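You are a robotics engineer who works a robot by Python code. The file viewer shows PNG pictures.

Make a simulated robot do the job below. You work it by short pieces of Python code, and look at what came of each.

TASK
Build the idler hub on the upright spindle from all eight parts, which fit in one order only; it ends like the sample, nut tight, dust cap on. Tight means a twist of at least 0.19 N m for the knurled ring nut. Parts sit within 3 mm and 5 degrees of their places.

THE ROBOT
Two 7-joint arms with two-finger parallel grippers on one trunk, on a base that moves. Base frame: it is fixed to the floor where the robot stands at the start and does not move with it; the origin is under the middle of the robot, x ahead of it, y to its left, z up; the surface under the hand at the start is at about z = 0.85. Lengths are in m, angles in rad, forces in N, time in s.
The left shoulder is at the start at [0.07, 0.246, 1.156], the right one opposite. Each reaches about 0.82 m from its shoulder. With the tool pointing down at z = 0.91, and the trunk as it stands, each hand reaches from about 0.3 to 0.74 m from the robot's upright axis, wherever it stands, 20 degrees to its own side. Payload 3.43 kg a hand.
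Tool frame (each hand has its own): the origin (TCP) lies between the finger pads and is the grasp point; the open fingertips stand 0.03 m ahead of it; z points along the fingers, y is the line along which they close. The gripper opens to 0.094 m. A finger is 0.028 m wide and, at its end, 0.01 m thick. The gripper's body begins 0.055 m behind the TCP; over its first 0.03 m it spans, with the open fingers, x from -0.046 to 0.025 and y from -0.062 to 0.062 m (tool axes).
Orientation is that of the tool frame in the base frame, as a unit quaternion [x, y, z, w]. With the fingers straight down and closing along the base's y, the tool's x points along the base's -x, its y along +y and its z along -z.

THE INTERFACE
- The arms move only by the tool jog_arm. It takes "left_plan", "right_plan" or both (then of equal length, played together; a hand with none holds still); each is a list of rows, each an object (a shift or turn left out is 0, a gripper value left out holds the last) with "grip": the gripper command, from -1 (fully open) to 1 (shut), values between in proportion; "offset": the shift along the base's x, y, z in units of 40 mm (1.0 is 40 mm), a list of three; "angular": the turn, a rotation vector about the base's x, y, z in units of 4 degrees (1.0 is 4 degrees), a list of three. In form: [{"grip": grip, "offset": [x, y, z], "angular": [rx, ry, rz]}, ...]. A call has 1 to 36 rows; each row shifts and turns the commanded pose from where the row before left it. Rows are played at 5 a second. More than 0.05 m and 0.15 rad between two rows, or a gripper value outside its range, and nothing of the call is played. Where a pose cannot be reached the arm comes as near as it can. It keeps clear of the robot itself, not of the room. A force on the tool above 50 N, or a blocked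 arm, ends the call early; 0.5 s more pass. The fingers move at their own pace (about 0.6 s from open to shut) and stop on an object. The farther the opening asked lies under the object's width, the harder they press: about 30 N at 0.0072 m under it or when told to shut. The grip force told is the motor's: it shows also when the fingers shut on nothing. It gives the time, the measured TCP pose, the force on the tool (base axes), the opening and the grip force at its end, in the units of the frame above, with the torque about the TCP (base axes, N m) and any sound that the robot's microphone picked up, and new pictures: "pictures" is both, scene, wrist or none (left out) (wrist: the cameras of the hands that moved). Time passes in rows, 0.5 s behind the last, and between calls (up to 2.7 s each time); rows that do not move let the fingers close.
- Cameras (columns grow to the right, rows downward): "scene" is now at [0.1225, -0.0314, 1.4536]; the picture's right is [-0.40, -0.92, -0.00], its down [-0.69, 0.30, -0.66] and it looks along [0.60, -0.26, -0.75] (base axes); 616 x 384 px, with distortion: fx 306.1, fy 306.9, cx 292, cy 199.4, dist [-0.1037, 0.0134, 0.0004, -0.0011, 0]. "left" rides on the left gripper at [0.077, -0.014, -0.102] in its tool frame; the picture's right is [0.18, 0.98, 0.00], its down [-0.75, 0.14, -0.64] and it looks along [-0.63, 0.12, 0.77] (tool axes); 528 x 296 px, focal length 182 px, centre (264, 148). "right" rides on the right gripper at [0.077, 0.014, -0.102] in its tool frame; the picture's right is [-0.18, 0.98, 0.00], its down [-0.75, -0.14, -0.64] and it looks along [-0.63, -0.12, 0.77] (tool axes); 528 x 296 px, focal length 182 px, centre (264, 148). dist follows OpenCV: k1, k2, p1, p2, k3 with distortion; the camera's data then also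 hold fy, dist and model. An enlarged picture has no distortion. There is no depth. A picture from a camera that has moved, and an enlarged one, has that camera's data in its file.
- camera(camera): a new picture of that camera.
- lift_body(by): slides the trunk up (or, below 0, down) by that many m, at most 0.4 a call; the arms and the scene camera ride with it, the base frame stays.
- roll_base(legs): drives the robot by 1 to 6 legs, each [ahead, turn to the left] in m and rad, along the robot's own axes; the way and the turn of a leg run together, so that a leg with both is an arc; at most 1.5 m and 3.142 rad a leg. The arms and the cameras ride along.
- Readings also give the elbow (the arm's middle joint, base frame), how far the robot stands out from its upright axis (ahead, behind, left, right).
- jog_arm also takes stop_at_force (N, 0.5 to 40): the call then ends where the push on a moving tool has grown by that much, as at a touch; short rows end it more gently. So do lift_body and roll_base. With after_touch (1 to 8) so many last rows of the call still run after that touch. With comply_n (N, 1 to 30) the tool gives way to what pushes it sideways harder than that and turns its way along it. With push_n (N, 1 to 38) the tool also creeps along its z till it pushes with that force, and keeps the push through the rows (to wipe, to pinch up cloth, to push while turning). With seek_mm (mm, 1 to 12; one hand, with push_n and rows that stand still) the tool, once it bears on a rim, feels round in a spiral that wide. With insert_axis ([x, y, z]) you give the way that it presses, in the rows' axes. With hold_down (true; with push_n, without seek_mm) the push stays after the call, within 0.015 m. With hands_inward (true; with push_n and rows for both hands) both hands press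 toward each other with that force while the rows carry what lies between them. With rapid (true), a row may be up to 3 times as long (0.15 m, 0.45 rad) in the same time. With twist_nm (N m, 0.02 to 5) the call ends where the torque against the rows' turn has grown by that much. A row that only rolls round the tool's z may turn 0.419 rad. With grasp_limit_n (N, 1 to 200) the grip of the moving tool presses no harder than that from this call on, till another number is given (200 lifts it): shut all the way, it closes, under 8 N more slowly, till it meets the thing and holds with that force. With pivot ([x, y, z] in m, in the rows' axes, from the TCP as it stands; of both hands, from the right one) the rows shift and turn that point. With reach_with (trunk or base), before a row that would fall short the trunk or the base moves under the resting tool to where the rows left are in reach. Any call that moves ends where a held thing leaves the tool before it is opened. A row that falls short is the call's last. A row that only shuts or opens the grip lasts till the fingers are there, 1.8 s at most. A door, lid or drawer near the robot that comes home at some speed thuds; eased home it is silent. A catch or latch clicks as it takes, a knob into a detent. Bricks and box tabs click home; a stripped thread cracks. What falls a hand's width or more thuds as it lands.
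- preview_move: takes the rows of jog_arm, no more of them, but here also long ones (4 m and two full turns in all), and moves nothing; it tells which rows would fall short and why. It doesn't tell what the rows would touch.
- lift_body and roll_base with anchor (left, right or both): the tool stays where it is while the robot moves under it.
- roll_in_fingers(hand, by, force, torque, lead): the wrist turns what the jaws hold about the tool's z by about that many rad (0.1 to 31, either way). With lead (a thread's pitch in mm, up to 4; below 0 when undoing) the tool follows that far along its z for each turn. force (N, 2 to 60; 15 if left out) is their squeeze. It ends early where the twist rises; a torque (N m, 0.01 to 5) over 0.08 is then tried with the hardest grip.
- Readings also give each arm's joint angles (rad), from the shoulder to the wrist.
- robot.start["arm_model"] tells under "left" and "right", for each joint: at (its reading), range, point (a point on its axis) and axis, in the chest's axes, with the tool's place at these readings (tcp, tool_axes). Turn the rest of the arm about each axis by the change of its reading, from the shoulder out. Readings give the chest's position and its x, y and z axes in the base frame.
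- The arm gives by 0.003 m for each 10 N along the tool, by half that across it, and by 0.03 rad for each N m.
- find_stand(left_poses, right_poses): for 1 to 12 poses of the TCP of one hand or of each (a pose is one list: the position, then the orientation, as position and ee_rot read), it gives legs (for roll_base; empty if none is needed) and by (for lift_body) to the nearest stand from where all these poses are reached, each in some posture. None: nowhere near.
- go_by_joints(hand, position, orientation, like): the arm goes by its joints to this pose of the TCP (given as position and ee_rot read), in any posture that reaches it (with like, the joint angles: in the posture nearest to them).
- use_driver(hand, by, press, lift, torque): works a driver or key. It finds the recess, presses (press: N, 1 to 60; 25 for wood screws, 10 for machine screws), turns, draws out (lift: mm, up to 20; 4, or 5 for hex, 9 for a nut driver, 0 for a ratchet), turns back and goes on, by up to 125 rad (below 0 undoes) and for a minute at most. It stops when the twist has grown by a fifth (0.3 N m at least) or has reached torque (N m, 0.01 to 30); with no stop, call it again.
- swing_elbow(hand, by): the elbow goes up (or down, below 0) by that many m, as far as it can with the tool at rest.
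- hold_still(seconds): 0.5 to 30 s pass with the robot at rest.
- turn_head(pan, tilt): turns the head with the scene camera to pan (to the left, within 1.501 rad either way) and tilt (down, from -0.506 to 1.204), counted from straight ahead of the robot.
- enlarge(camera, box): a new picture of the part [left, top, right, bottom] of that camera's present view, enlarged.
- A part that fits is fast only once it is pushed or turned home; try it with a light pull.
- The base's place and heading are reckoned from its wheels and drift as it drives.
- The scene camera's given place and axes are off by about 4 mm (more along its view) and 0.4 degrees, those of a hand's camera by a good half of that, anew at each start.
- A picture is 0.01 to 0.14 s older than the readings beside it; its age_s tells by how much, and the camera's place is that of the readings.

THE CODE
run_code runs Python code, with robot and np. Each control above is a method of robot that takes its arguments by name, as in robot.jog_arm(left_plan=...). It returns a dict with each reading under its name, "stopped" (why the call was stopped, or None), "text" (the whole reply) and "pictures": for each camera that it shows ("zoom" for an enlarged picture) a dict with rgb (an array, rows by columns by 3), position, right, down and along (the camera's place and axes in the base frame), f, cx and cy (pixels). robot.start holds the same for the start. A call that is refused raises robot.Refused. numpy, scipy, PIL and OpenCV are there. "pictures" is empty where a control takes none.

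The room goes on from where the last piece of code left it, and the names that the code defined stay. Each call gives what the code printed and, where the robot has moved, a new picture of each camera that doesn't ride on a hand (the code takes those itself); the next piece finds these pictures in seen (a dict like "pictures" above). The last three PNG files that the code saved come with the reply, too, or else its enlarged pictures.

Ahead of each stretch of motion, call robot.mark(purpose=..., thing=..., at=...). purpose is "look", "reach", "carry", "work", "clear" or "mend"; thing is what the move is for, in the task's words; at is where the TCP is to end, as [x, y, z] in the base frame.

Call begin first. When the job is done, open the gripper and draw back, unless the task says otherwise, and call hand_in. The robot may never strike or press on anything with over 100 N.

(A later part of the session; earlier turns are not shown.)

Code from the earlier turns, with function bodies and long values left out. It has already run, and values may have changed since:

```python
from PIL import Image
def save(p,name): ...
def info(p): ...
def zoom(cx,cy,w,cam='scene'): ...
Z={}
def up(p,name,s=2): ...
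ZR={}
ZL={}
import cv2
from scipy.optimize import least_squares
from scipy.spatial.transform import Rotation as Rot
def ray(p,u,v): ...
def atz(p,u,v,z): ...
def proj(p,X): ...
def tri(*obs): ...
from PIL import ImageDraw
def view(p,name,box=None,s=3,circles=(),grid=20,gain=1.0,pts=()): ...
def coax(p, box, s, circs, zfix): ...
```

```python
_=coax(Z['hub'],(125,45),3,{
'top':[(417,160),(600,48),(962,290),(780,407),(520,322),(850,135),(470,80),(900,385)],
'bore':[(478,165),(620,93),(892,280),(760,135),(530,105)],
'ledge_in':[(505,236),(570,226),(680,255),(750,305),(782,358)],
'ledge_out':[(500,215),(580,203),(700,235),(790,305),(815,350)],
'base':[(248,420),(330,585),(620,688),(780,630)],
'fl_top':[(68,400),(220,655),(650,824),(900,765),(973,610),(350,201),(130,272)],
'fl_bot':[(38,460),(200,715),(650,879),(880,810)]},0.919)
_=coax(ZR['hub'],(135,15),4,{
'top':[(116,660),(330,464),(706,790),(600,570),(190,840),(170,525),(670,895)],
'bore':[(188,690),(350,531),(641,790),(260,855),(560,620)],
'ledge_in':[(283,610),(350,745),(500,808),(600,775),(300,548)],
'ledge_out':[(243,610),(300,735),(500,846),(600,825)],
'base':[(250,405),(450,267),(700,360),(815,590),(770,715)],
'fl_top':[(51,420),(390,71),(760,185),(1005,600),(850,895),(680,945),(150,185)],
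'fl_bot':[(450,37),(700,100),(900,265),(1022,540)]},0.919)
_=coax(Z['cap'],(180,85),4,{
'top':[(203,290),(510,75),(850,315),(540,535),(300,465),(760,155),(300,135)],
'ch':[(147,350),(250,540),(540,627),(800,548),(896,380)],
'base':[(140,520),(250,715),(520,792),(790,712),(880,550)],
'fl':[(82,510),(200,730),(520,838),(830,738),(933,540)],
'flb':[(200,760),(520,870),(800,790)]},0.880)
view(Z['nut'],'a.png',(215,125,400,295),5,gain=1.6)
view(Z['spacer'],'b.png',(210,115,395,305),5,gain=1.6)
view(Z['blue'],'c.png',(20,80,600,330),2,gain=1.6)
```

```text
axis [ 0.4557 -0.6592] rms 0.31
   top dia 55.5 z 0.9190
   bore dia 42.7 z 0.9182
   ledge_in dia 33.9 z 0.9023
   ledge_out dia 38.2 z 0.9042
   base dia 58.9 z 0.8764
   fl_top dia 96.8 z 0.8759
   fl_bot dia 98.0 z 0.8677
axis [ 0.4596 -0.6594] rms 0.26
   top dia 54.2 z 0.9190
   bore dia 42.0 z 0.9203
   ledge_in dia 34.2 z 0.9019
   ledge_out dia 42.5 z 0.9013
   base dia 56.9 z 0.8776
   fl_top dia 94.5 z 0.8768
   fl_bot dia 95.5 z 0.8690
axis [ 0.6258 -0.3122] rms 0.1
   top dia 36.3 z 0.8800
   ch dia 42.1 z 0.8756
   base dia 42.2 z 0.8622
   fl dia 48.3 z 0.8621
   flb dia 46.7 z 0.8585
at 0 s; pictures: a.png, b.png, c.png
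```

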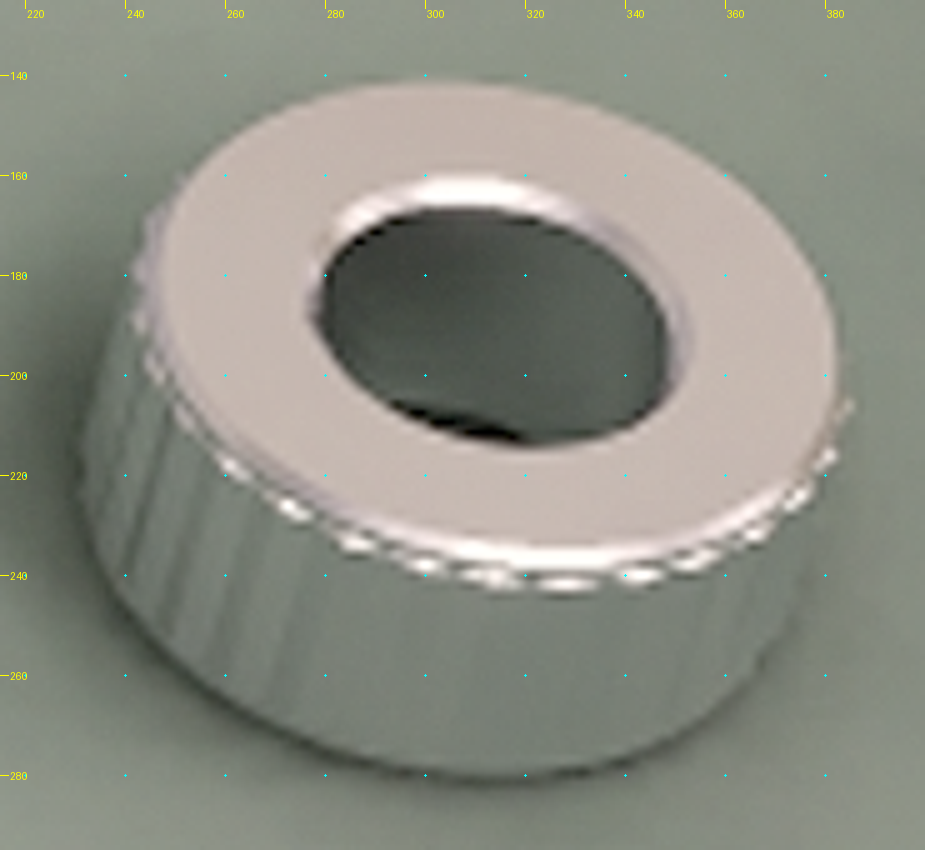

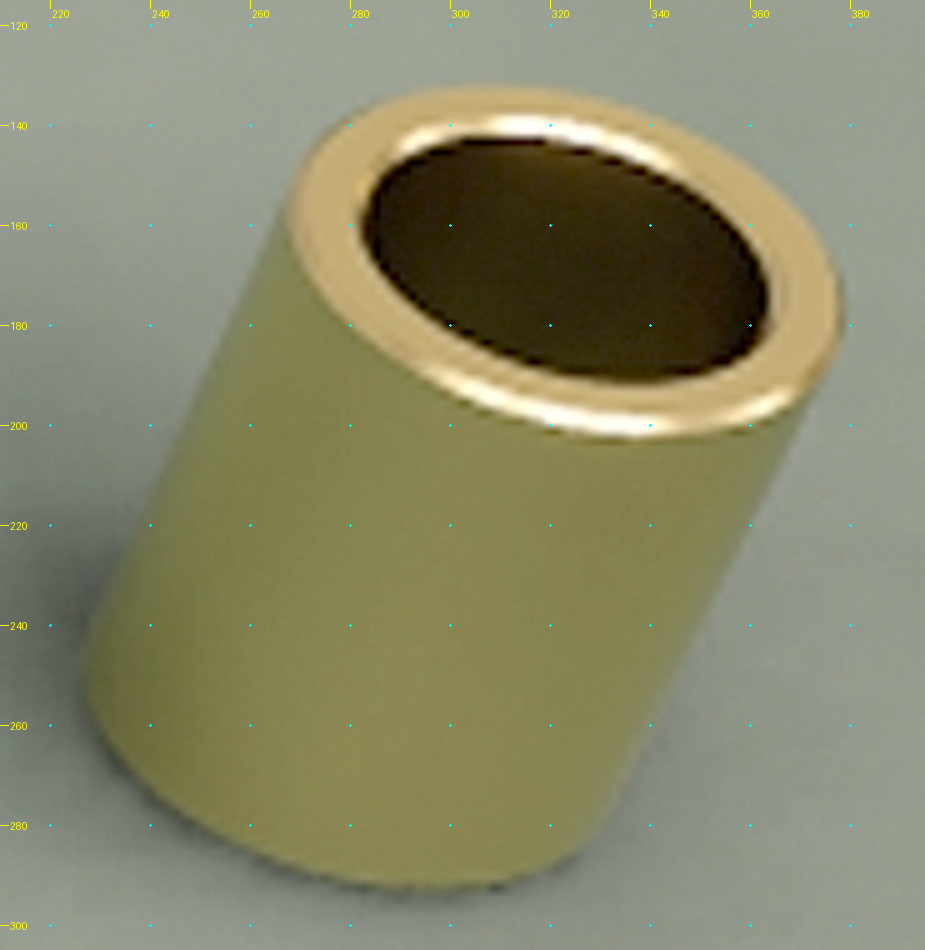

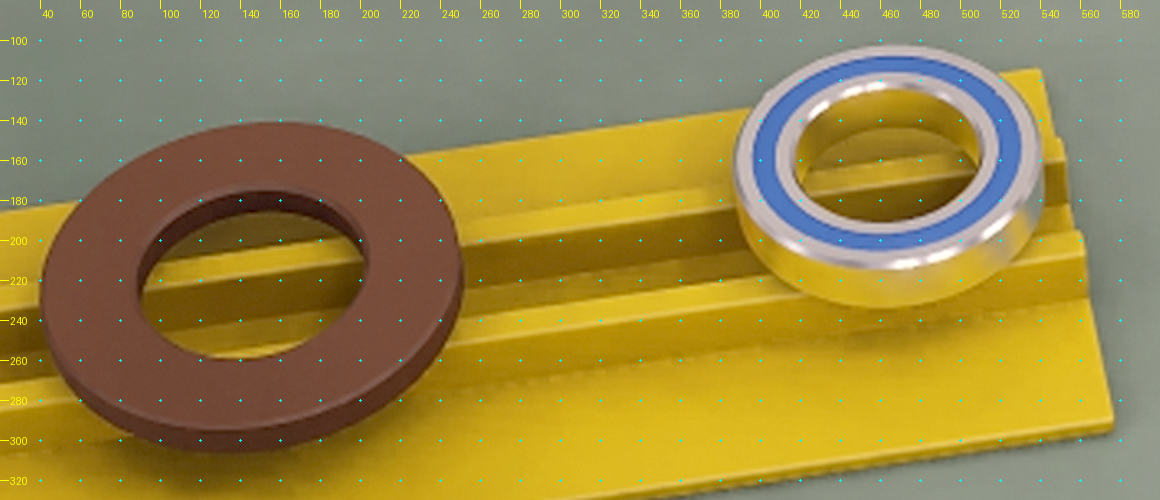

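```python
_=coax(Z['nut'],(215,125),5,{
'top':[(162,260),(440,82),(838,360),(560,545),(300,468),(700,160),(230,145),(780,490)],
'bore':[(320,300),(460,205),(668,345),(600,245)],
'kn':[(138,300),(225,475),(420,575),(570,592),(760,545),(850,410)],
'bot':[(78,460),(180,670),(480,780),(720,705)]},0.868)
_=coax(Z['spacer'],(210,115),5,{
'top':[(287,210),(490,87),(843,305),(640,437),(400,360),(730,160),(350,120),(790,400)],
'bore':[(360,225),(510,137),(770,298),(690,190)],
'bot':[(83,670),(180,810),(420,887),(570,850)]},0.888)
_=coax(Z['blue'],(20,80),2,{
'top':[(40,295),(270,121),(461,255),(230,430),(100,185),(400,152),(400,368),(90,395)],
'bore':[(138,282),(265,190),(370,260),(235,359)],
'bot':[(100,420),(230,453),(380,408),(455,320)]},0.868)
_=coax(Z['blue'],(20,80),2,{
'top':[(733,165),(895,44),(1044,155),(885,272),(780,85),(1000,75),(1000,235),(780,240)],
'bore':[(795,160),(890,87),(982,155),(885,222)],
'bot':[(770,265),(885,306),(990,275),(1040,215)]},0.872)
for uv in [(105,322),(533,243)]:
    p=robot.start['pictures']['scene']
    K=np.array([[p['f'],0,p['cx']],[0,p['fy'],p['cy']],[0,0,1]])
    n=cv2.undistortPoints(np.array([[uv]],float),K,np.array(p['dist']))[0,0]
    print(atz(p,n[0]*p['f']+p['cx'],n[1]*p['f']+p['cy'],0.853))
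def qdown(yaw): return (Rot.from_euler('z',yaw)*Rot.from_quat([0,1,0,0])).as_quat()
def pose(x,y,z,yaw): return [x,y,z]+list(map(float,qdown(yaw)))
print(np.arctan2(0.7057-0.6679,0.0664+0.1743))
for yaw in [-0.2,-0.2+np.pi/2,-0.2-np.pi/2]:
    ps=[pose(0.703,0.064,0.89,yaw),pose(0.668,-0.174,0.89,yaw),pose(0.49,-0.288,0.91,yaw),pose(0.49,-0.288,1.05,yaw),pose(0.457,-0.659,0.92,yaw),pose(0.58,-0.68,0.9,yaw)]
    print(yaw,robot.find_stand(right_poses=ps)['text'])
    print('  L',robot.find_stand(left_poses=ps[:4],right_poses=ps[2:])['text'])
```

```text
axis [ 0.5865 -0.4934] rms 0.17
   top dia 31.8 z 0.8680
   bore dia 16.4 z 0.8672
   kn dia 33.8 z 0.8659
   bot dia 33.9 z 0.8534
axis [ 0.5836 -0.6861] rms 0.13
   top dia 28.0 z 0.8880
   bore dia 20.5 z 0.8879
   bot dia 27.6 z 0.8564
axis [ 0.6821 -0.0904] rms 0.23
   top dia 56.9 z 0.8680
   bore dia 31.2 z 0.8677
   bot dia 56.6 z 0.8633
axis [ 0.6647 -0.1764] rms 0.19
   top dia 42.7 z 0.8720
   bore dia 25.6 z 0.8725
   bot dia 41.6 z 0.8644
[0.45185174 0.23638365 0.853     ]
[ 0.23634617 -0.72973464  0.853     ]
0.15576973515518558
-0.2 legs: [[0.15, 0.0]]
by: 0.0
  L legs: [[0.0, -0.983], [0.2704, 0.0], [0.0, 0.983]]
by: 0.0
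1.3707963267948966 legs: [[0.15, 0.0]]
by: 0.0
  L legs: [[0.0, -0.983], [0.2704, 0.0], [0.0, 0.983]]
by: 0.0
-1.7707963267948965 legs: [[0.15, 0.0]]
by: 0.0
  L legs: [[0.0, -0.983], [0.2704, 0.0], [0.0, 0.983]]
by: 0.0
at 0 s; pictures: scene
```

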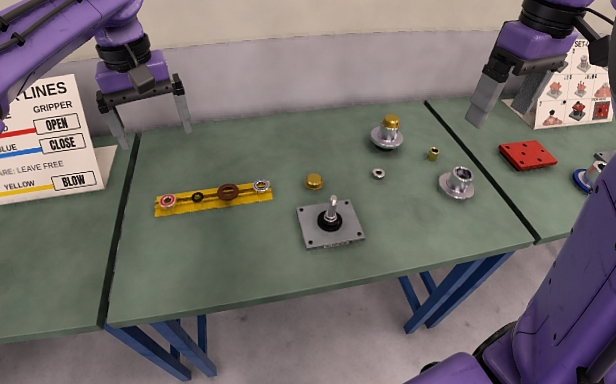

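```python
def longrows(p0,yaw0,wps):
    rows=[];p=np.array(p0);y=yaw0
    for w in wps:
        rows.append({'offset':list((np.array(w[:3])-p)/0.04),'angular':[0,0,float(np.degrees(w[3]-y)/4)]});p=np.array(w[:3]);y=w[3]
    return rows
p0=robot.start['right_position']
for d in [0.10,0.13,0.15]:
  for yaw in [1.41,-1.73]:
    w=[(0.68-d,-0.087,0.98,yaw),(0.68-d,-0.087,0.885,yaw),(0.703-d,0.064,0.885,yaw),(0.49-d,-0.288,1.02,yaw),(0.49-d,-0.288,0.905,yaw)]
    lw=[(0.40,0.35,1.163,0)]*5
    r=robot.preview_move(right_plan=longrows(p0,0,w),left_plan=longrows(robot.start['left_position'],0,lw))
    print(d,yaw,r['text'])
```

```text
0.1 1.41 every row is in reach
0.1 -1.73 right hand would fall short: row 3 (row 3: the arm would meet the robot's body; short by 0.019 m and 0.0 rad; another posture of the arm reaches the last pose; with reach_with the robot looks for a place from which the rows are in reach)
0.13 1.41 every row is in reach
0.13 -1.73 right hand would fall short: row 4 (row 4: joint 1, 7 at its end (1 is at the shoulder); short by 0.007 m and 0.0 rad; another posture of the arm reaches the last pose; with reach_with the robot looks for a place from which the rows are in reach)
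0.15 1.41 right hand would fall short: row 1, 2, 3, 4, 5 (row 1: the arm would meet the robot's body; short by 0.371 m and 1.082 rad; another posture of the arm reaches the last pose; with reach_with the robot looks for a place from which the rows are in reach)
0.15 -1.73 right hand would fall short: row 1, 2, 3, 4, 5 (row 1: the arm would meet the robot's body; short by 0.372 m and 1.326 rad; another posture of the arm reaches the last pose; with reach_with the robot looks for a place from which the rows are in reach)
at 0 s; pictures: scene
```

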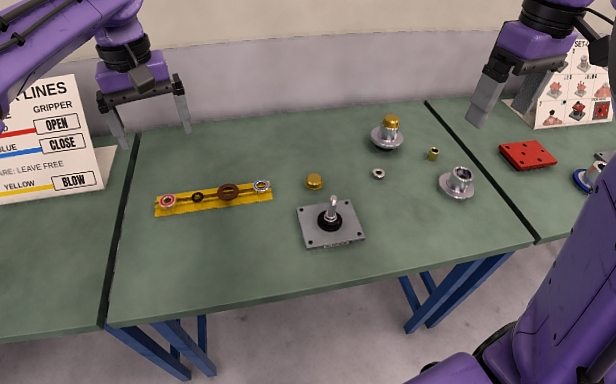

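```python
for d in [0.09,0.10,0.11]:
  for yaw in [1.41]:
    S=[(0.49-d,-0.288,1.02,yaw),(0.49-d,-0.288,0.905,yaw),(0.49-d,-0.288,1.02,yaw)]
    w=[(0.68-d,-0.087,0.98,yaw),(0.68-d,-0.087,0.885,yaw)]+S+[(0.584-d,-0.686,0.895,yaw)]+S+[(0.457-d,-0.659,0.92,yaw)]+S[:1]+[(0.703-d,0.064,0.885,yaw)]+S[:1]
    lw=[(0.45,0.33,1.163,-0.7)]*len(w)
    r=robot.preview_move(right_plan=longrows(p0,0,w),left_plan=longrows(robot.start['left_position'],0,lw))
    print(d,yaw,r['text'], [k for k in r])
```

```text
0.09 1.41 right hand would fall short: row 12 (row 12: joint 2 at its end (1 is at the shoulder); short by 0.005 m and 0.0 rad; another posture of the arm reaches the last pose; with reach_with the robot looks for a place from which the rows are in reach) ['stopped', 'text', 'right hand would fall short', 'pictures']
0.1 1.41 every row is in reach ['stopped', 'text', 'every row is in reach', 'pictures']
0.11 1.41 every row is in reach ['stopped', 'text', 'every row is in reach', 'pictures']
at 0 s; pictures: scene
```

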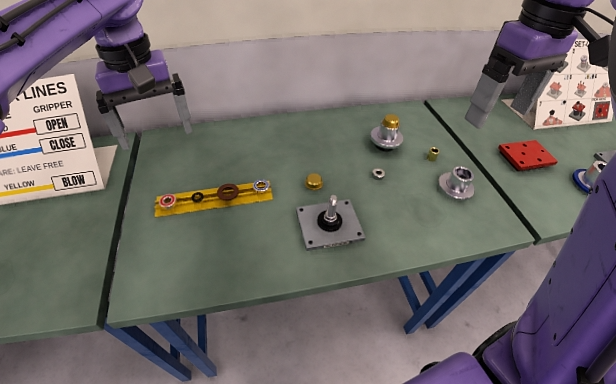

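```python
robot.mark(purpose='reach',thing='seal',at=[0.472,-0.466,1.231])
r=robot.roll_base(legs=[[0.115,0.0]])
print(r['text']); last=r
```

```text
t: 1.7
left_position: [0.7119, 0.0169, 1.1623]
left_ee_rot: [0.001, 1.0, 0.001, -0.001]
left_ft_force: [0.8, 0.0, 0.4]
left_torque: [-0.04, -0.03, 0.03]
left_width: 0.094
left_finger_force: 0.1
left_joint angles: [2.283, -0.19, 0.567, 0.728, 0.314, -1.925, 1.136]
left_elbow: [0.4162, 0.1754, 1.3218]
right_position: [0.4743, -0.468, 1.23]
right_ee_rot: [0.001, 1.0, 0.001, -0.001]
right_ft_force: [0.1, -0.1, -0.6]
right_torque: [-0.01, 0.02, 0.01]
right_width: 0.094
right_finger_force: 0.0
right_joint angles: [2.96, -0.206, -0.871, 1.745, 0.805, -1.733, -0.363]
right_elbow: [0.257, -0.2126, 1.4372]
trunk travel left (down, up): [-0.736, 0.104]
robot x, y, heading: [0.1165, -0.0024, -0.003]
stands out: [0.655, 0.272, 0.31, 0.528]
chest position: [0.1182, -0.0007, 1.1568]
chest axes: [[1.0, -0.0022, -0.002], [0.0022, 1.0, 0.0003], [0.002, -0.0003, 1.0]]
head pan, tilt: [-0.407, 0.853]
at 2 s; pictures: scene
```

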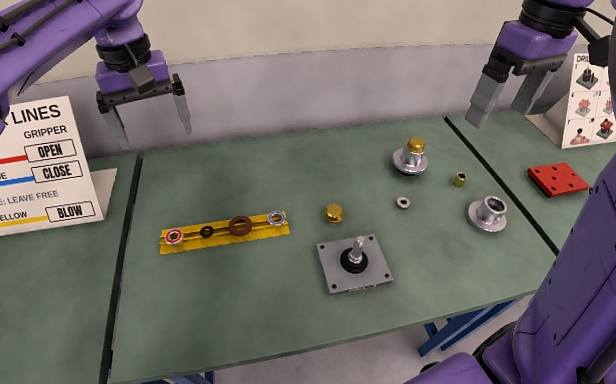

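```python
P={'spindle':np.array([0.490,-0.288,0.955]),'seal':np.array([0.681,-0.087,0.866]),'blue':np.array([0.667,-0.174,0.870]),
'washer':np.array([0.693,-0.008,0.864]),'red':np.array([0.703,0.064,0.873]),'cap':np.array([0.626,-0.312,0.879]),
'nut':np.array([0.585,-0.492,0.867]),'spacer':np.array([0.585,-0.687,0.885]),'hub':np.array([0.458,-0.66,0.918]),'sample':np.array([0.683,-0.582,0.96])}
def look(cam,X,size,full=None):
    # zoom on 3D point X with field of `size` m (picture height)
    if full is None: full=robot.camera(camera=cam)['pictures'][cam]
    H,W=full['rgb'].shape[:2]
    D=np.array(X)-full['position']; c=np.array([D@full['right'],D@full['down'],D@full['along']])
    if 'dist' in full:
        K=np.array([[full['f'],0,full['cx']],[0,full['fy'],full['cy']],[0,0,1]])
        u,v=cv2.projectPoints(c[None],np.zeros(3),np.zeros(3),K,np.array(full['dist']))[0][0,0]
    else: u,v=proj(full,X)[0]
    if c[2]<=0 or not(0<u<W and 0<v<H): return None
    h=min(H,max(size*full['f']/c[2],H/8)); w=h*W/H
    l=min(max(u-w/2,0),W-w); t=min(max(v-h/2,0),H-h)
    return robot.enlarge(camera=cam,box=[float(l),float(t),float(l+w),float(t+h)])['pictures']['zoom']
def sheet(ps,name,cols=3):
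    ps=[p for p in ps if p is not None]
    H=max(p['rgb'].shape[0] for p in ps);W=max(p['rgb'].shape[1] for p in ps)
    im=Image.new('RGB',(W*cols,H*((len(ps)+cols-1)//cols)))
    for i,p in enumerate(ps): im.paste(Image.fromarray(p['rgb']),(W*(i%cols),H*(i//cols)))
    im.save(name)
V={}
for cam in ['scene','right','left']:
    full=robot.camera(camera=cam)['pictures'][cam]
    V[cam+'1']={k:look(cam,P[k]-[0,0,0.04*(k=='spindle')],0.14 if k in('spindle','hub','sample') else 0.07,full) for k in P}
    V[cam+'1']['full']=full
    sheet(list(V[cam+'1'].values()),cam+'1.png')
```

```text
at 2 s; pictures: scene1.png, right1.png, left1.png
```

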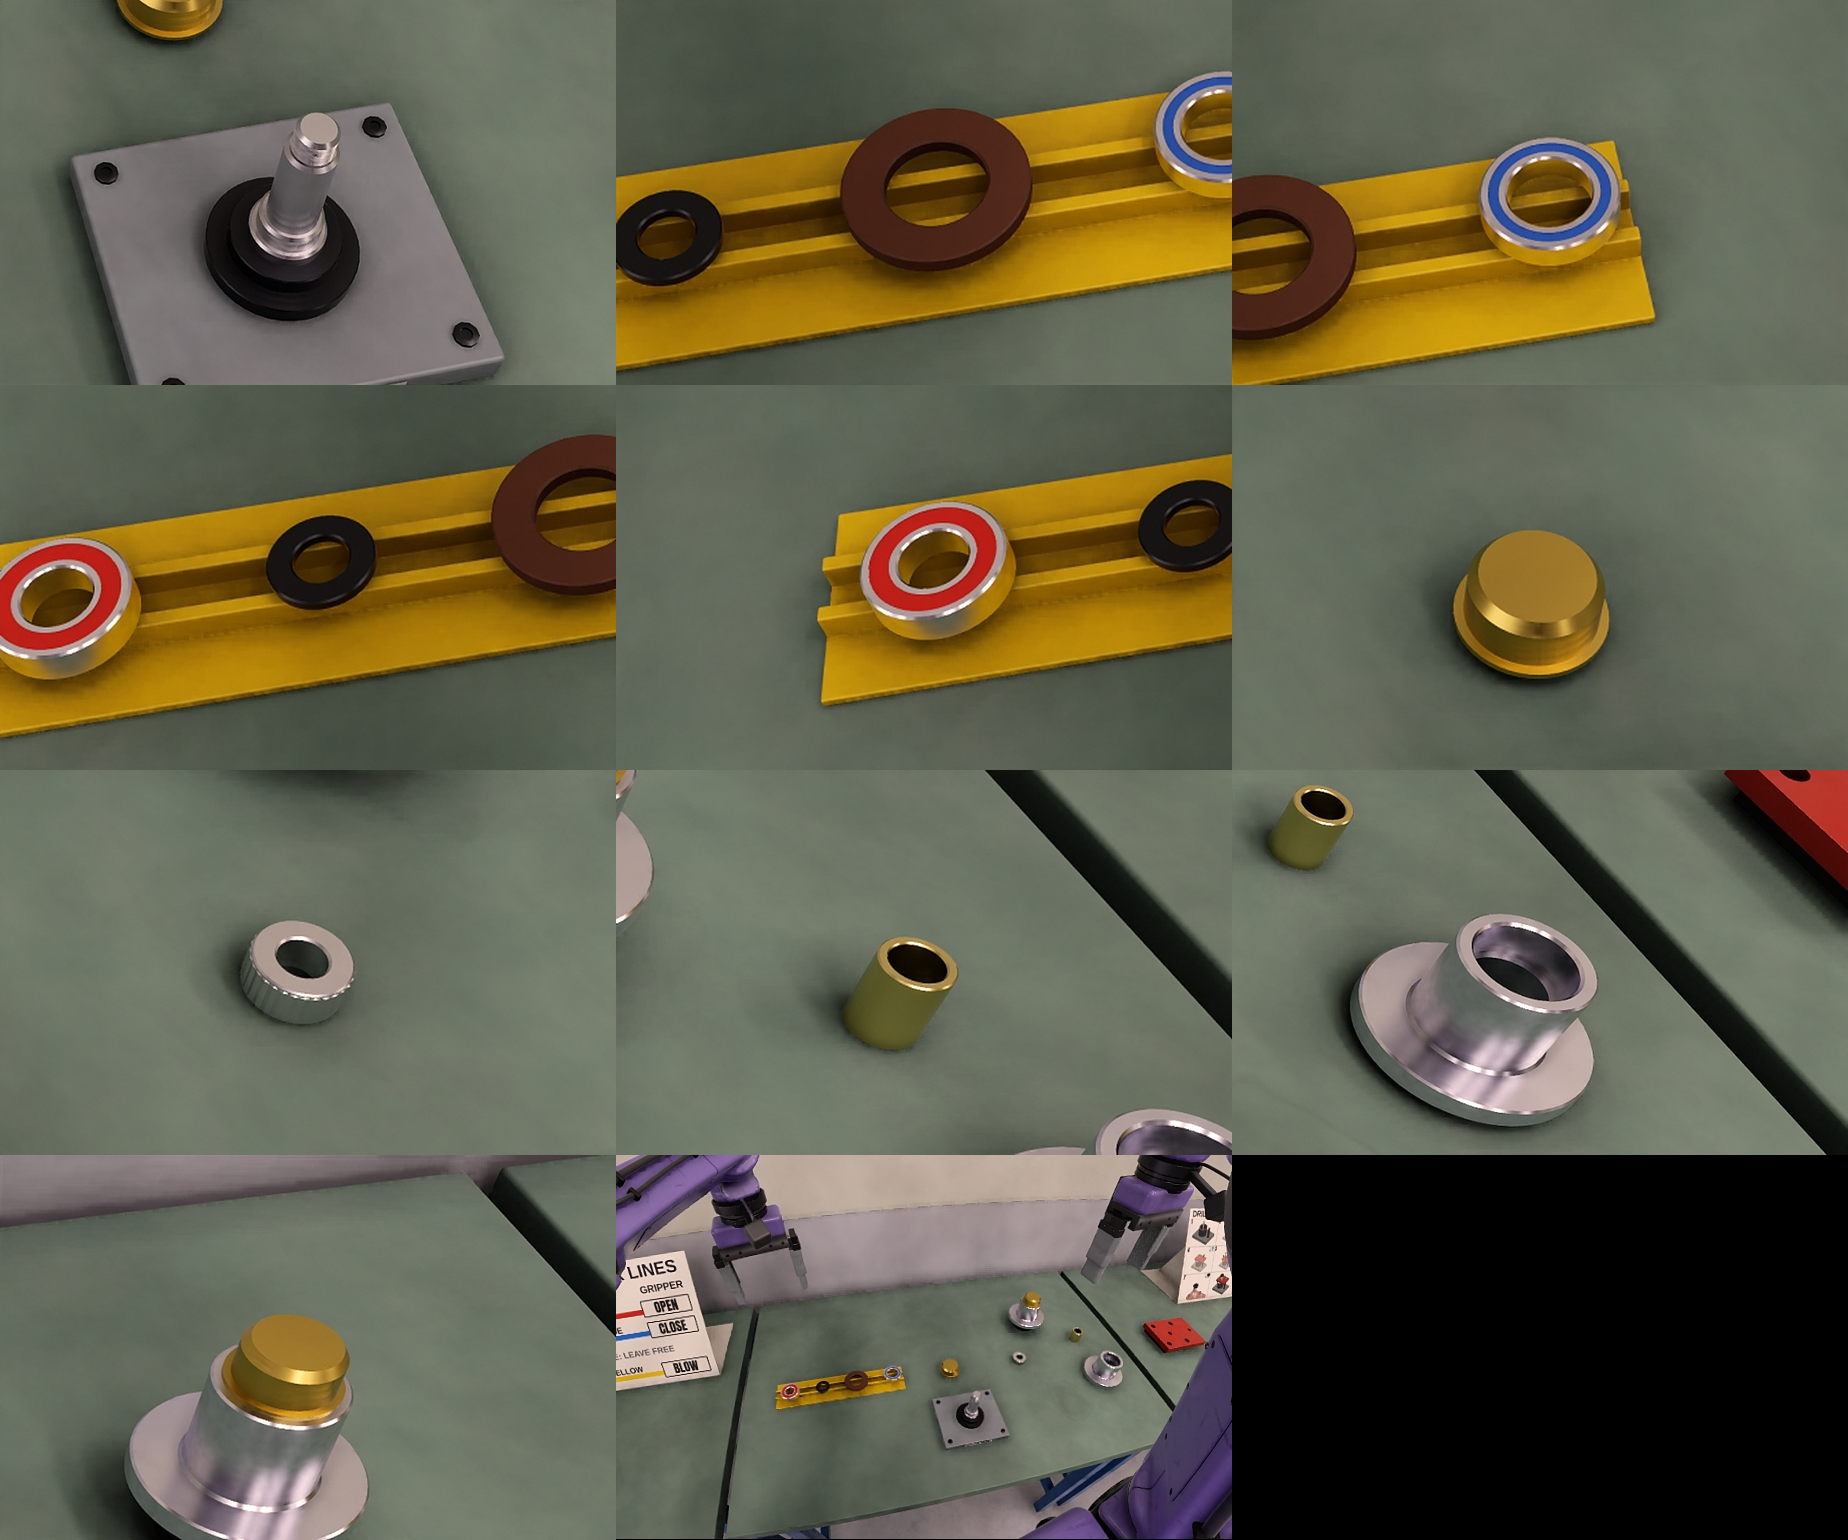

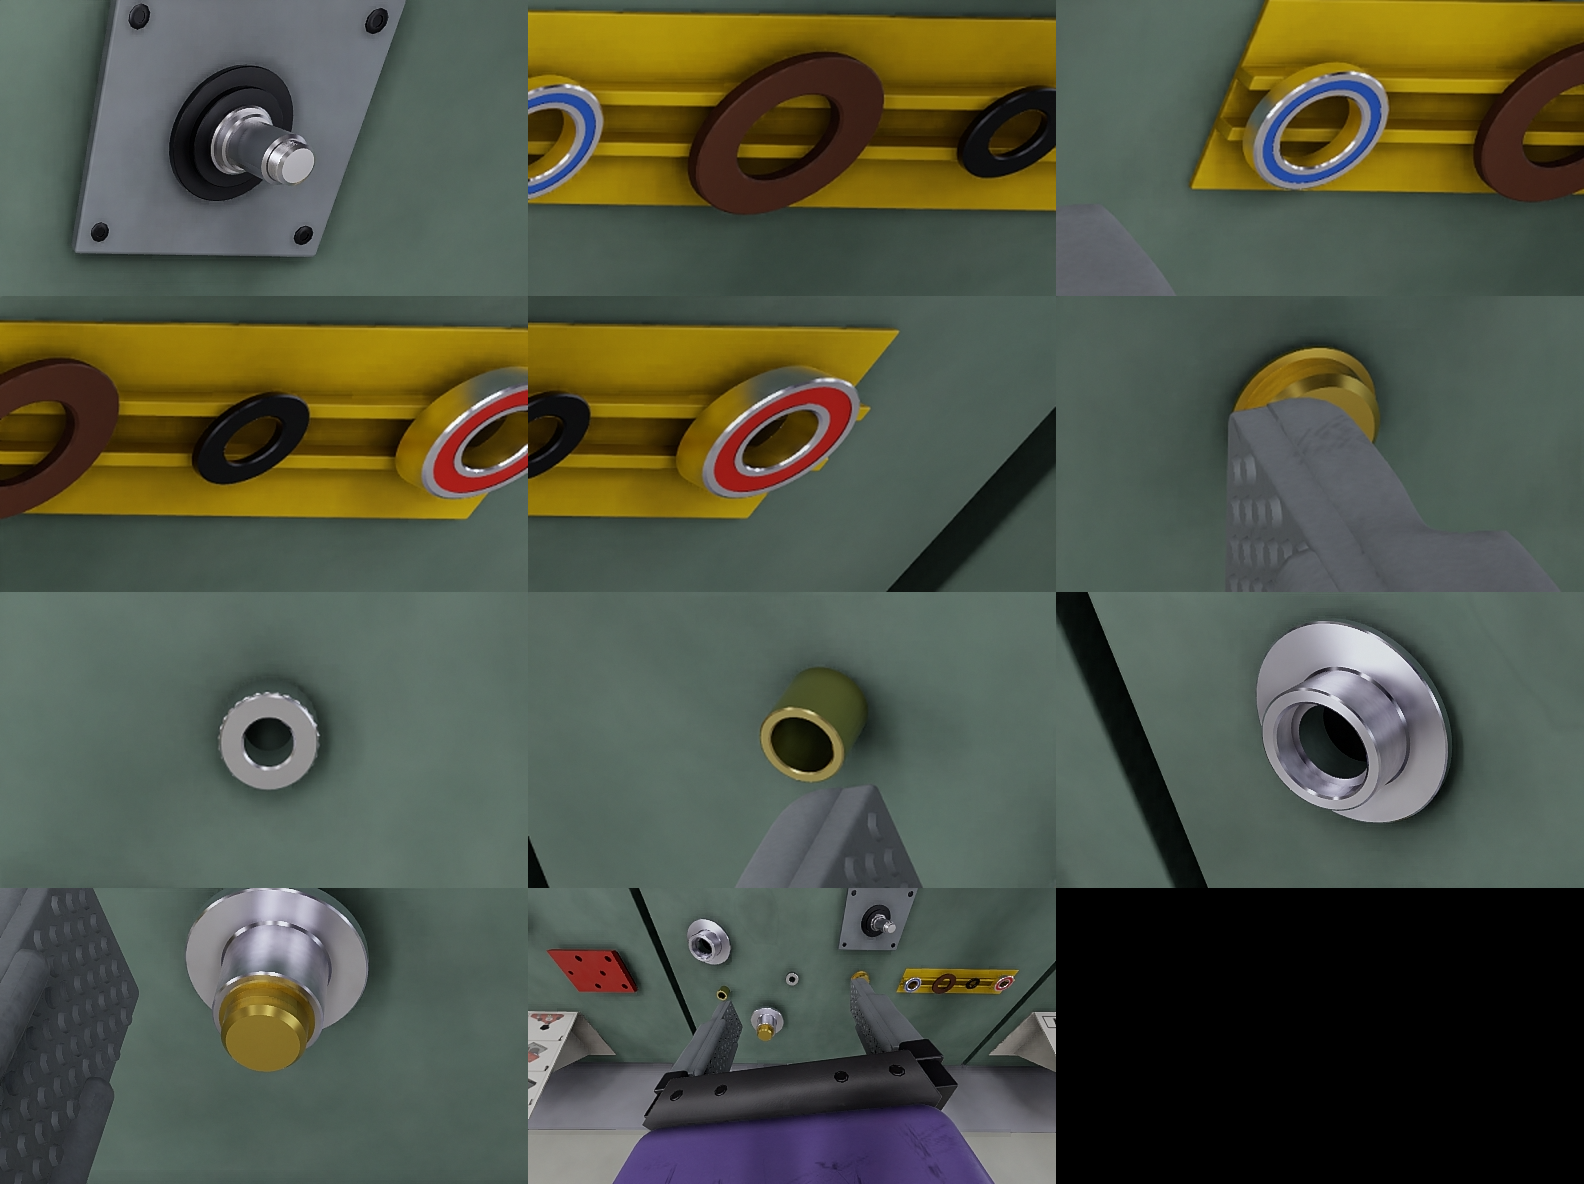

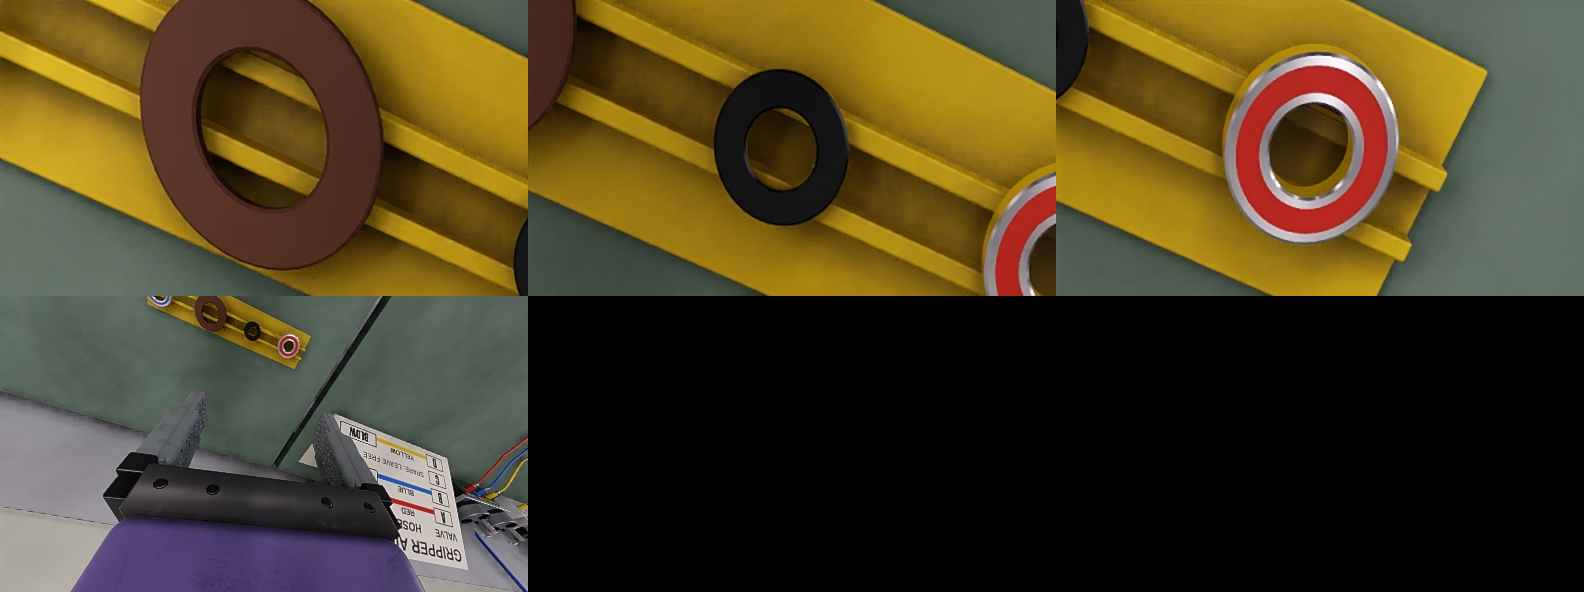

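```python
def G(w): return float(np.clip(1-2*w/0.094,-1,1))
def Rdown(yaw): return Rot.from_euler('z',yaw)*Rot.from_quat([0,1,0,0])
def cur(hand='right'): return np.array(last[hand+'_position']),Rot.from_quat(last[hand+'_ee_rot'])
def smoothpath(pts,rad):
    pts=[np.array(p,float) for p in pts]; out=[pts[0]]
    for i in range(1,len(pts)-1):
        a,b,c=pts[i-1],pts[i],pts[i+1]
        la,lc=np.linalg.norm(b-a),np.linalg.norm(c-b)
        s=b+(a-b)/la*min(rad,la/2); e=b+(c-b)/lc*min(rad,lc/2)
        for t in np.linspace(0,1,12): out.append((1-t)**2*s+2*t*(1-t)*b+t*t*e)
    out.append(pts[-1]); return np.array(out)
def plan(wps,yaw=None,hand='right',n=None,step=0.04,grip=None,grip_at=0.0,rad=0.04,rot_span=(0,1),R1=None):
    p0,R0=cur(hand)
    path=smoothpath([p0]+list(wps),rad)
    s=np.r_[0,np.cumsum(np.linalg.norm(np.diff(path,axis=0),axis=1))]; L=s[-1]
    if R1 is None and yaw is not None: R1=Rdown(yaw)
    rv=np.zeros(3) if R1 is None else (R1*R0.inv()).as_rotvec()
    def prof(n):
        w=np.array([min(1,(i+.7)/2.2,(n-i-.3)/2.2) for i in range(n)]); return np.r_[0,np.cumsum(w)/w.sum()]
    def rf(f): return np.clip((f-rot_span[0])/(rot_span[1]-rot_span[0]),0,1)
    if n is None:
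        n=1
        while np.diff(prof(n)).max()*L>step or np.diff(rf(prof(n))).max()*np.linalg.norm(rv)>0.14: n+=1
    f=prof(n); Q=np.stack([np.interp(f*L,s,path[:,k]) for k in range(3)],-1); fr=rf(f)
    rows=[]
    for i in range(n):
        row={'offset':[float(v) for v in (Q[i+1]-Q[i])/0.04],'angular':[float(v) for v in np.degrees(rv*(fr[i+1]-fr[i]))/4]}
        if grip is not None and f[i+1]>=grip_at: row['grip']=grip
        rows.append(row)
    return rows
def rep(r,hand='right'):
    R=Rot.from_quat(r[hand+'_ee_rot']); e=(R*Rot.from_quat([0,1,0,0]).inv()); z=R.as_matrix()[:,2]
    print('t',r['t'],'stop:',r['stopped'],'| pos',r[hand+'_position'],'yaw %.3f'%e.as_euler('ZYX')[0],'zaxis',np.round(z[:2],4),'| F',r[hand+'_ft_force'],'T',r[hand+'_torque'],'w',r[hand+'_width'],'gf',r[hand+'_finger_force'])
    known=set(robot.start.keys())
    for k in r:
        if k not in known: print('   ',k,':',r[k])
def jog(rows=None,**kw):
    global last
    if rows is not None: kw['right_plan']=rows
    last=robot.jog_arm(**kw); rep(last); return last
def shots(tag,names,cam='right',sizes={}):
    full=robot.camera(camera=cam)['pictures'][cam]
    d={k:look(cam,P[k]-[0,0,0.04*(k=='spindle')],sizes.get(k,0.14 if k in('spindle','hub','sample') else 0.075),full) for k in names}
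    d={k:v for k,v in d.items() if v is not None}; d['full']=full
    for v in d.values(): v['cam']=cam; v['tcp']=cur('right')
    V[tag]=d; sheet(list(d.values()),tag+'.png'); print(list(d)); return d
YAW=1.41
rp=plan([(0.555,-0.32,1.115)],0.75); lp=plan([(0.63,0.19,1.16)],-0.45,hand='left',n=len(rp))
print(len(rp),robot.preview_move(right_plan=rp,left_plan=lp)['text'])
robot.mark(purpose='reach',thing='seal',at=[0.681,-0.087,0.89])
jog(rp,left_plan=lp)
shots('right2',list(P));
```

```text
8 every row is in reach
t 3.8 stop: None | pos [0.5523, -0.3197, 1.1173] yaw 0.749 zaxis [0.0011 0.0026] | F [0.4, 0.0, -0.4] T [0.02, 0.01, -0.04] w 0.094 gf 0.0
    left joints allow a turn about the tool's z of : [4.712, -2.967]
    right joints allow a turn about the tool's z of : [0.175, -2.094]
['spindle', 'seal', 'blue', 'washer', 'red', 'cap', 'nut', 'sample', 'full']
at 4 s; pictures: scene, right2.png
```

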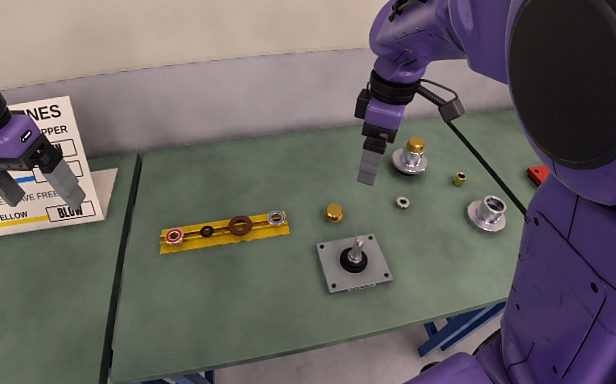

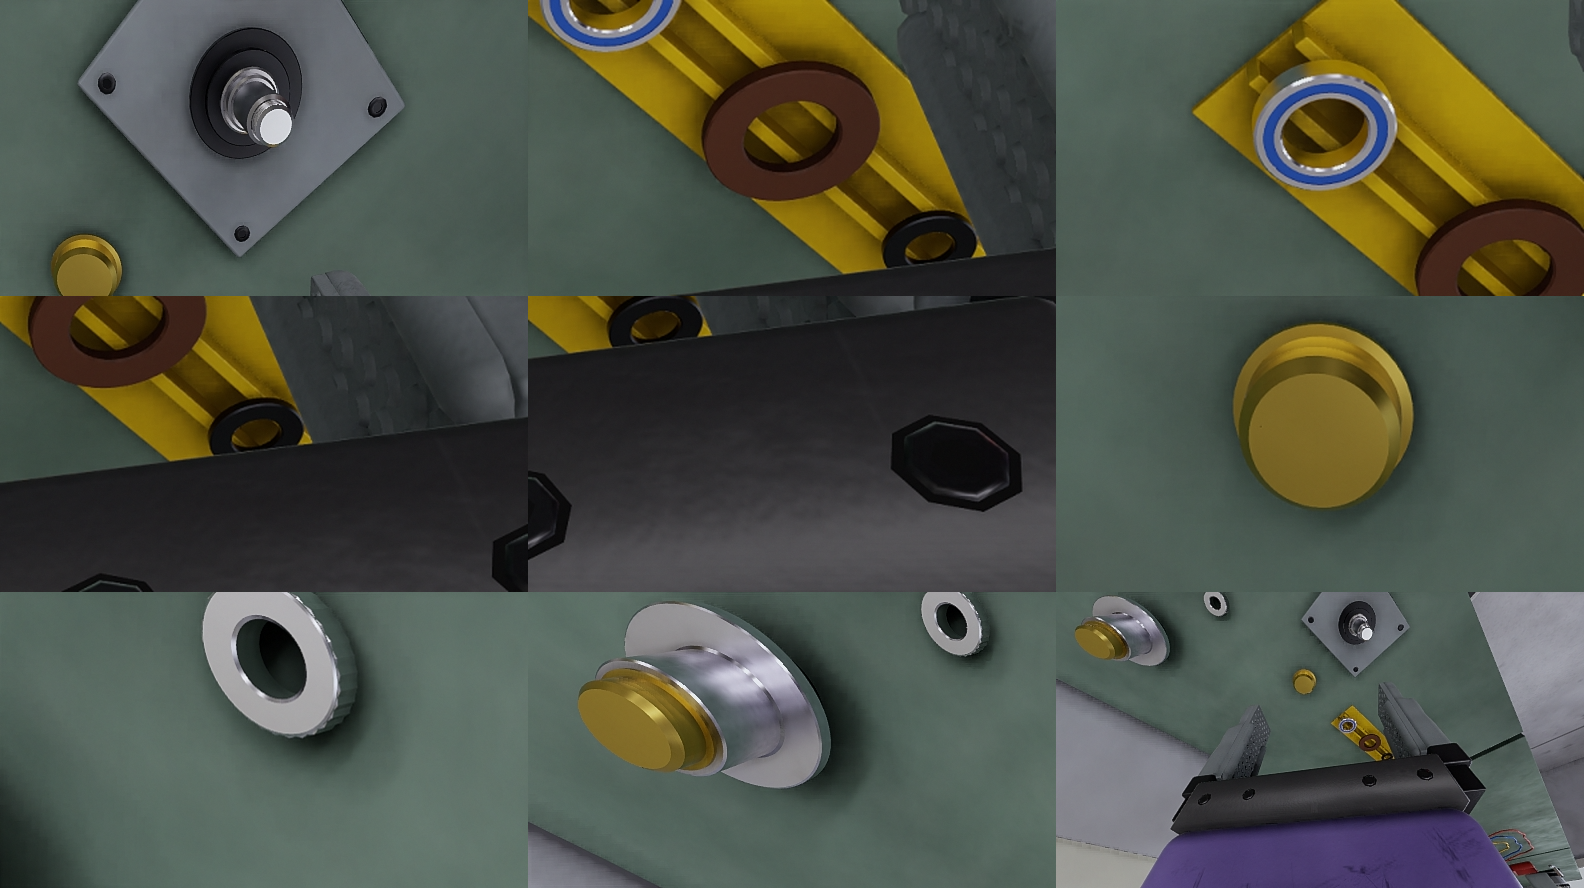

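```python
print(last['text'])
V['right2']['sp_top']=look('right',P['spindle']-[0,0,0.02],0.06,V['right2']['full'])
rp=plan([(0.681,-0.087,0.935)],YAW,grip=G(0.078)); lp=plan([(0.56,0.33,1.15)],-0.9,hand='left',n=len(rp))
print(len(rp),robot.preview_move(right_plan=rp,left_plan=lp)['text'])
```

```text
t: 3.8
left_position: [0.6291, 0.1904, 1.1608]
left_ee_rot: [0.223, 0.975, -0.002, 0.001]
left_ft_force: [-0.1, -0.8, 0.0]
left_torque: [0.0, -0.03, -0.03]
left_width: 0.094
left_finger_force: 0.0
left_joint angles: [2.7, 0.356, 0.511, 1.559, -0.03, -1.623, 0.52]
left_elbow: [0.3297, 0.3341, 1.3956]
right_position: [0.5523, -0.3197, 1.1173]
right_ee_rot: [-0.366, 0.931, 0.001, 0.001]
right_ft_force: [0.4, 0.0, -0.4]
right_torque: [0.02, 0.01, -0.04]
right_width: 0.094
right_finger_force: 0.0
right_joint angles: [2.925, -0.278, -0.382, 1.937, 0.749, -1.332, -0.876]
right_elbow: [0.2734, -0.1781, 1.4261]
left joints allow a turn about the tool's z of: [4.712, -2.967]
right joints allow a turn about the tool's z of: [0.175, -2.094]
trunk travel left (down, up): [-0.736, 0.104]
robot x, y, heading: [0.1164, -0.0024, -0.003]
stands out: [0.573, 0.272, 0.408, 0.382]
chest position: [0.1154, 0.0, 1.1562]
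chest axes: [[1.0, -0.0023, -0.0002], [0.0023, 1.0, 0.0001], [0.0002, -0.0001, 1.0]]
head pan, tilt: [-0.407, 0.853]
10 every row is in reach
at 4 s; pictures: scene, 080_zoom.png
```

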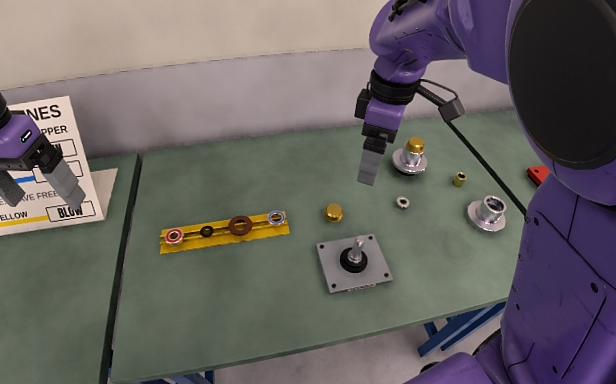

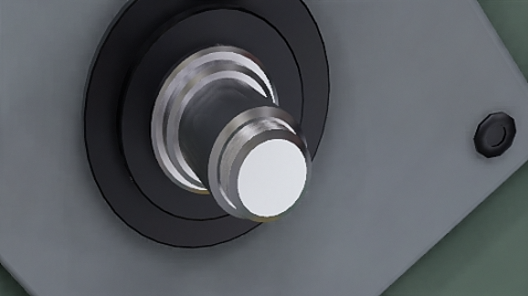

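```python
jog(rp,left_plan=lp)
print(last['right_joint angles'],last['right_elbow'])
shots('right3',['seal','blue','washer','red','cap']);
```

```text
t 6.4 stop: None | pos [0.6808, -0.0867, 0.9343] yaw 1.411 zaxis [ 0.0054 -0.0033] | F [-0.1, 0.5, -0.5] T [0.01, -0.01, -0.01] w 0.0782 gf 0.0
    left joints allow a turn about the tool's z of : [4.014, -2.793]
    right joints allow a turn about the tool's z of : [0.698, -2.967]
[2.267, -0.208, 0.243, 1.372, 0.195, -1.025, -0.775] [0.4179, -0.1794, 1.3146]
['seal', 'washer', 'red', 'full']
at 6 s; pictures: scene, right3.png
```

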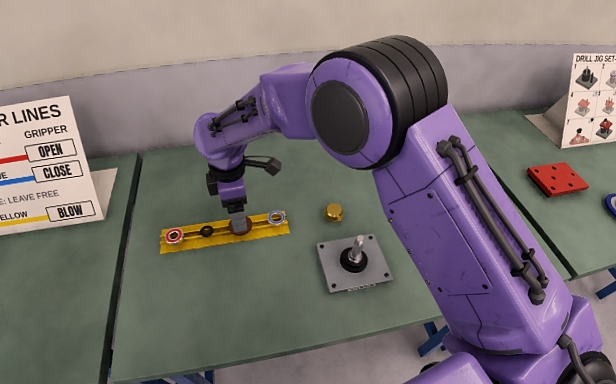

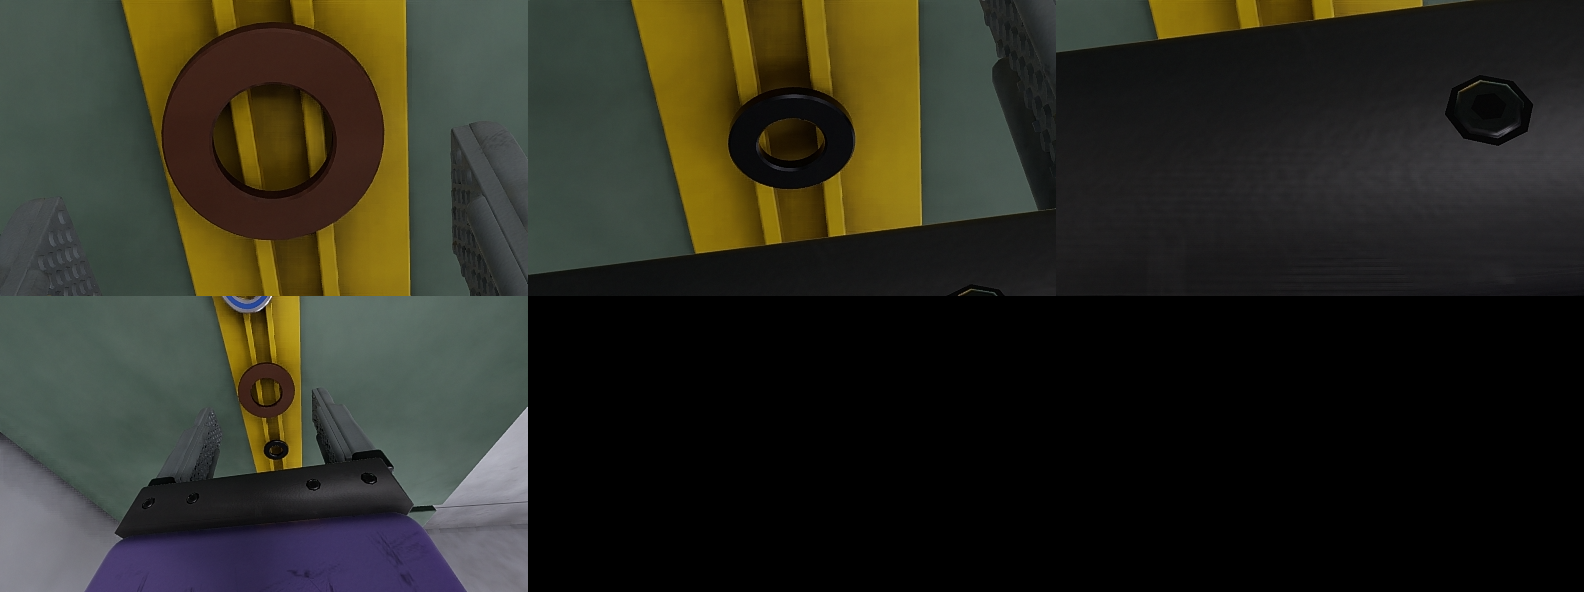

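```python
p,R=cur()
full=V['right3']['full']; w=last['right_width']
for sgn,nm in [(1,'fa'),(-1,'fb')]:
    q=look('right',p+R.apply([0,sgn*w/2,0.022]),0.04,full); q['tcp']=cur(); V['right3'][nm]=q
    view(q,nm+'.png',None,2,gain=1.8,pts=[p+R.apply([x,sgn*w/2,z]) for x in(-0.014,0,0.014) for z in (0.03,0.02)])
```

```text
at 6 s; pictures: fa.png, fb.png
```

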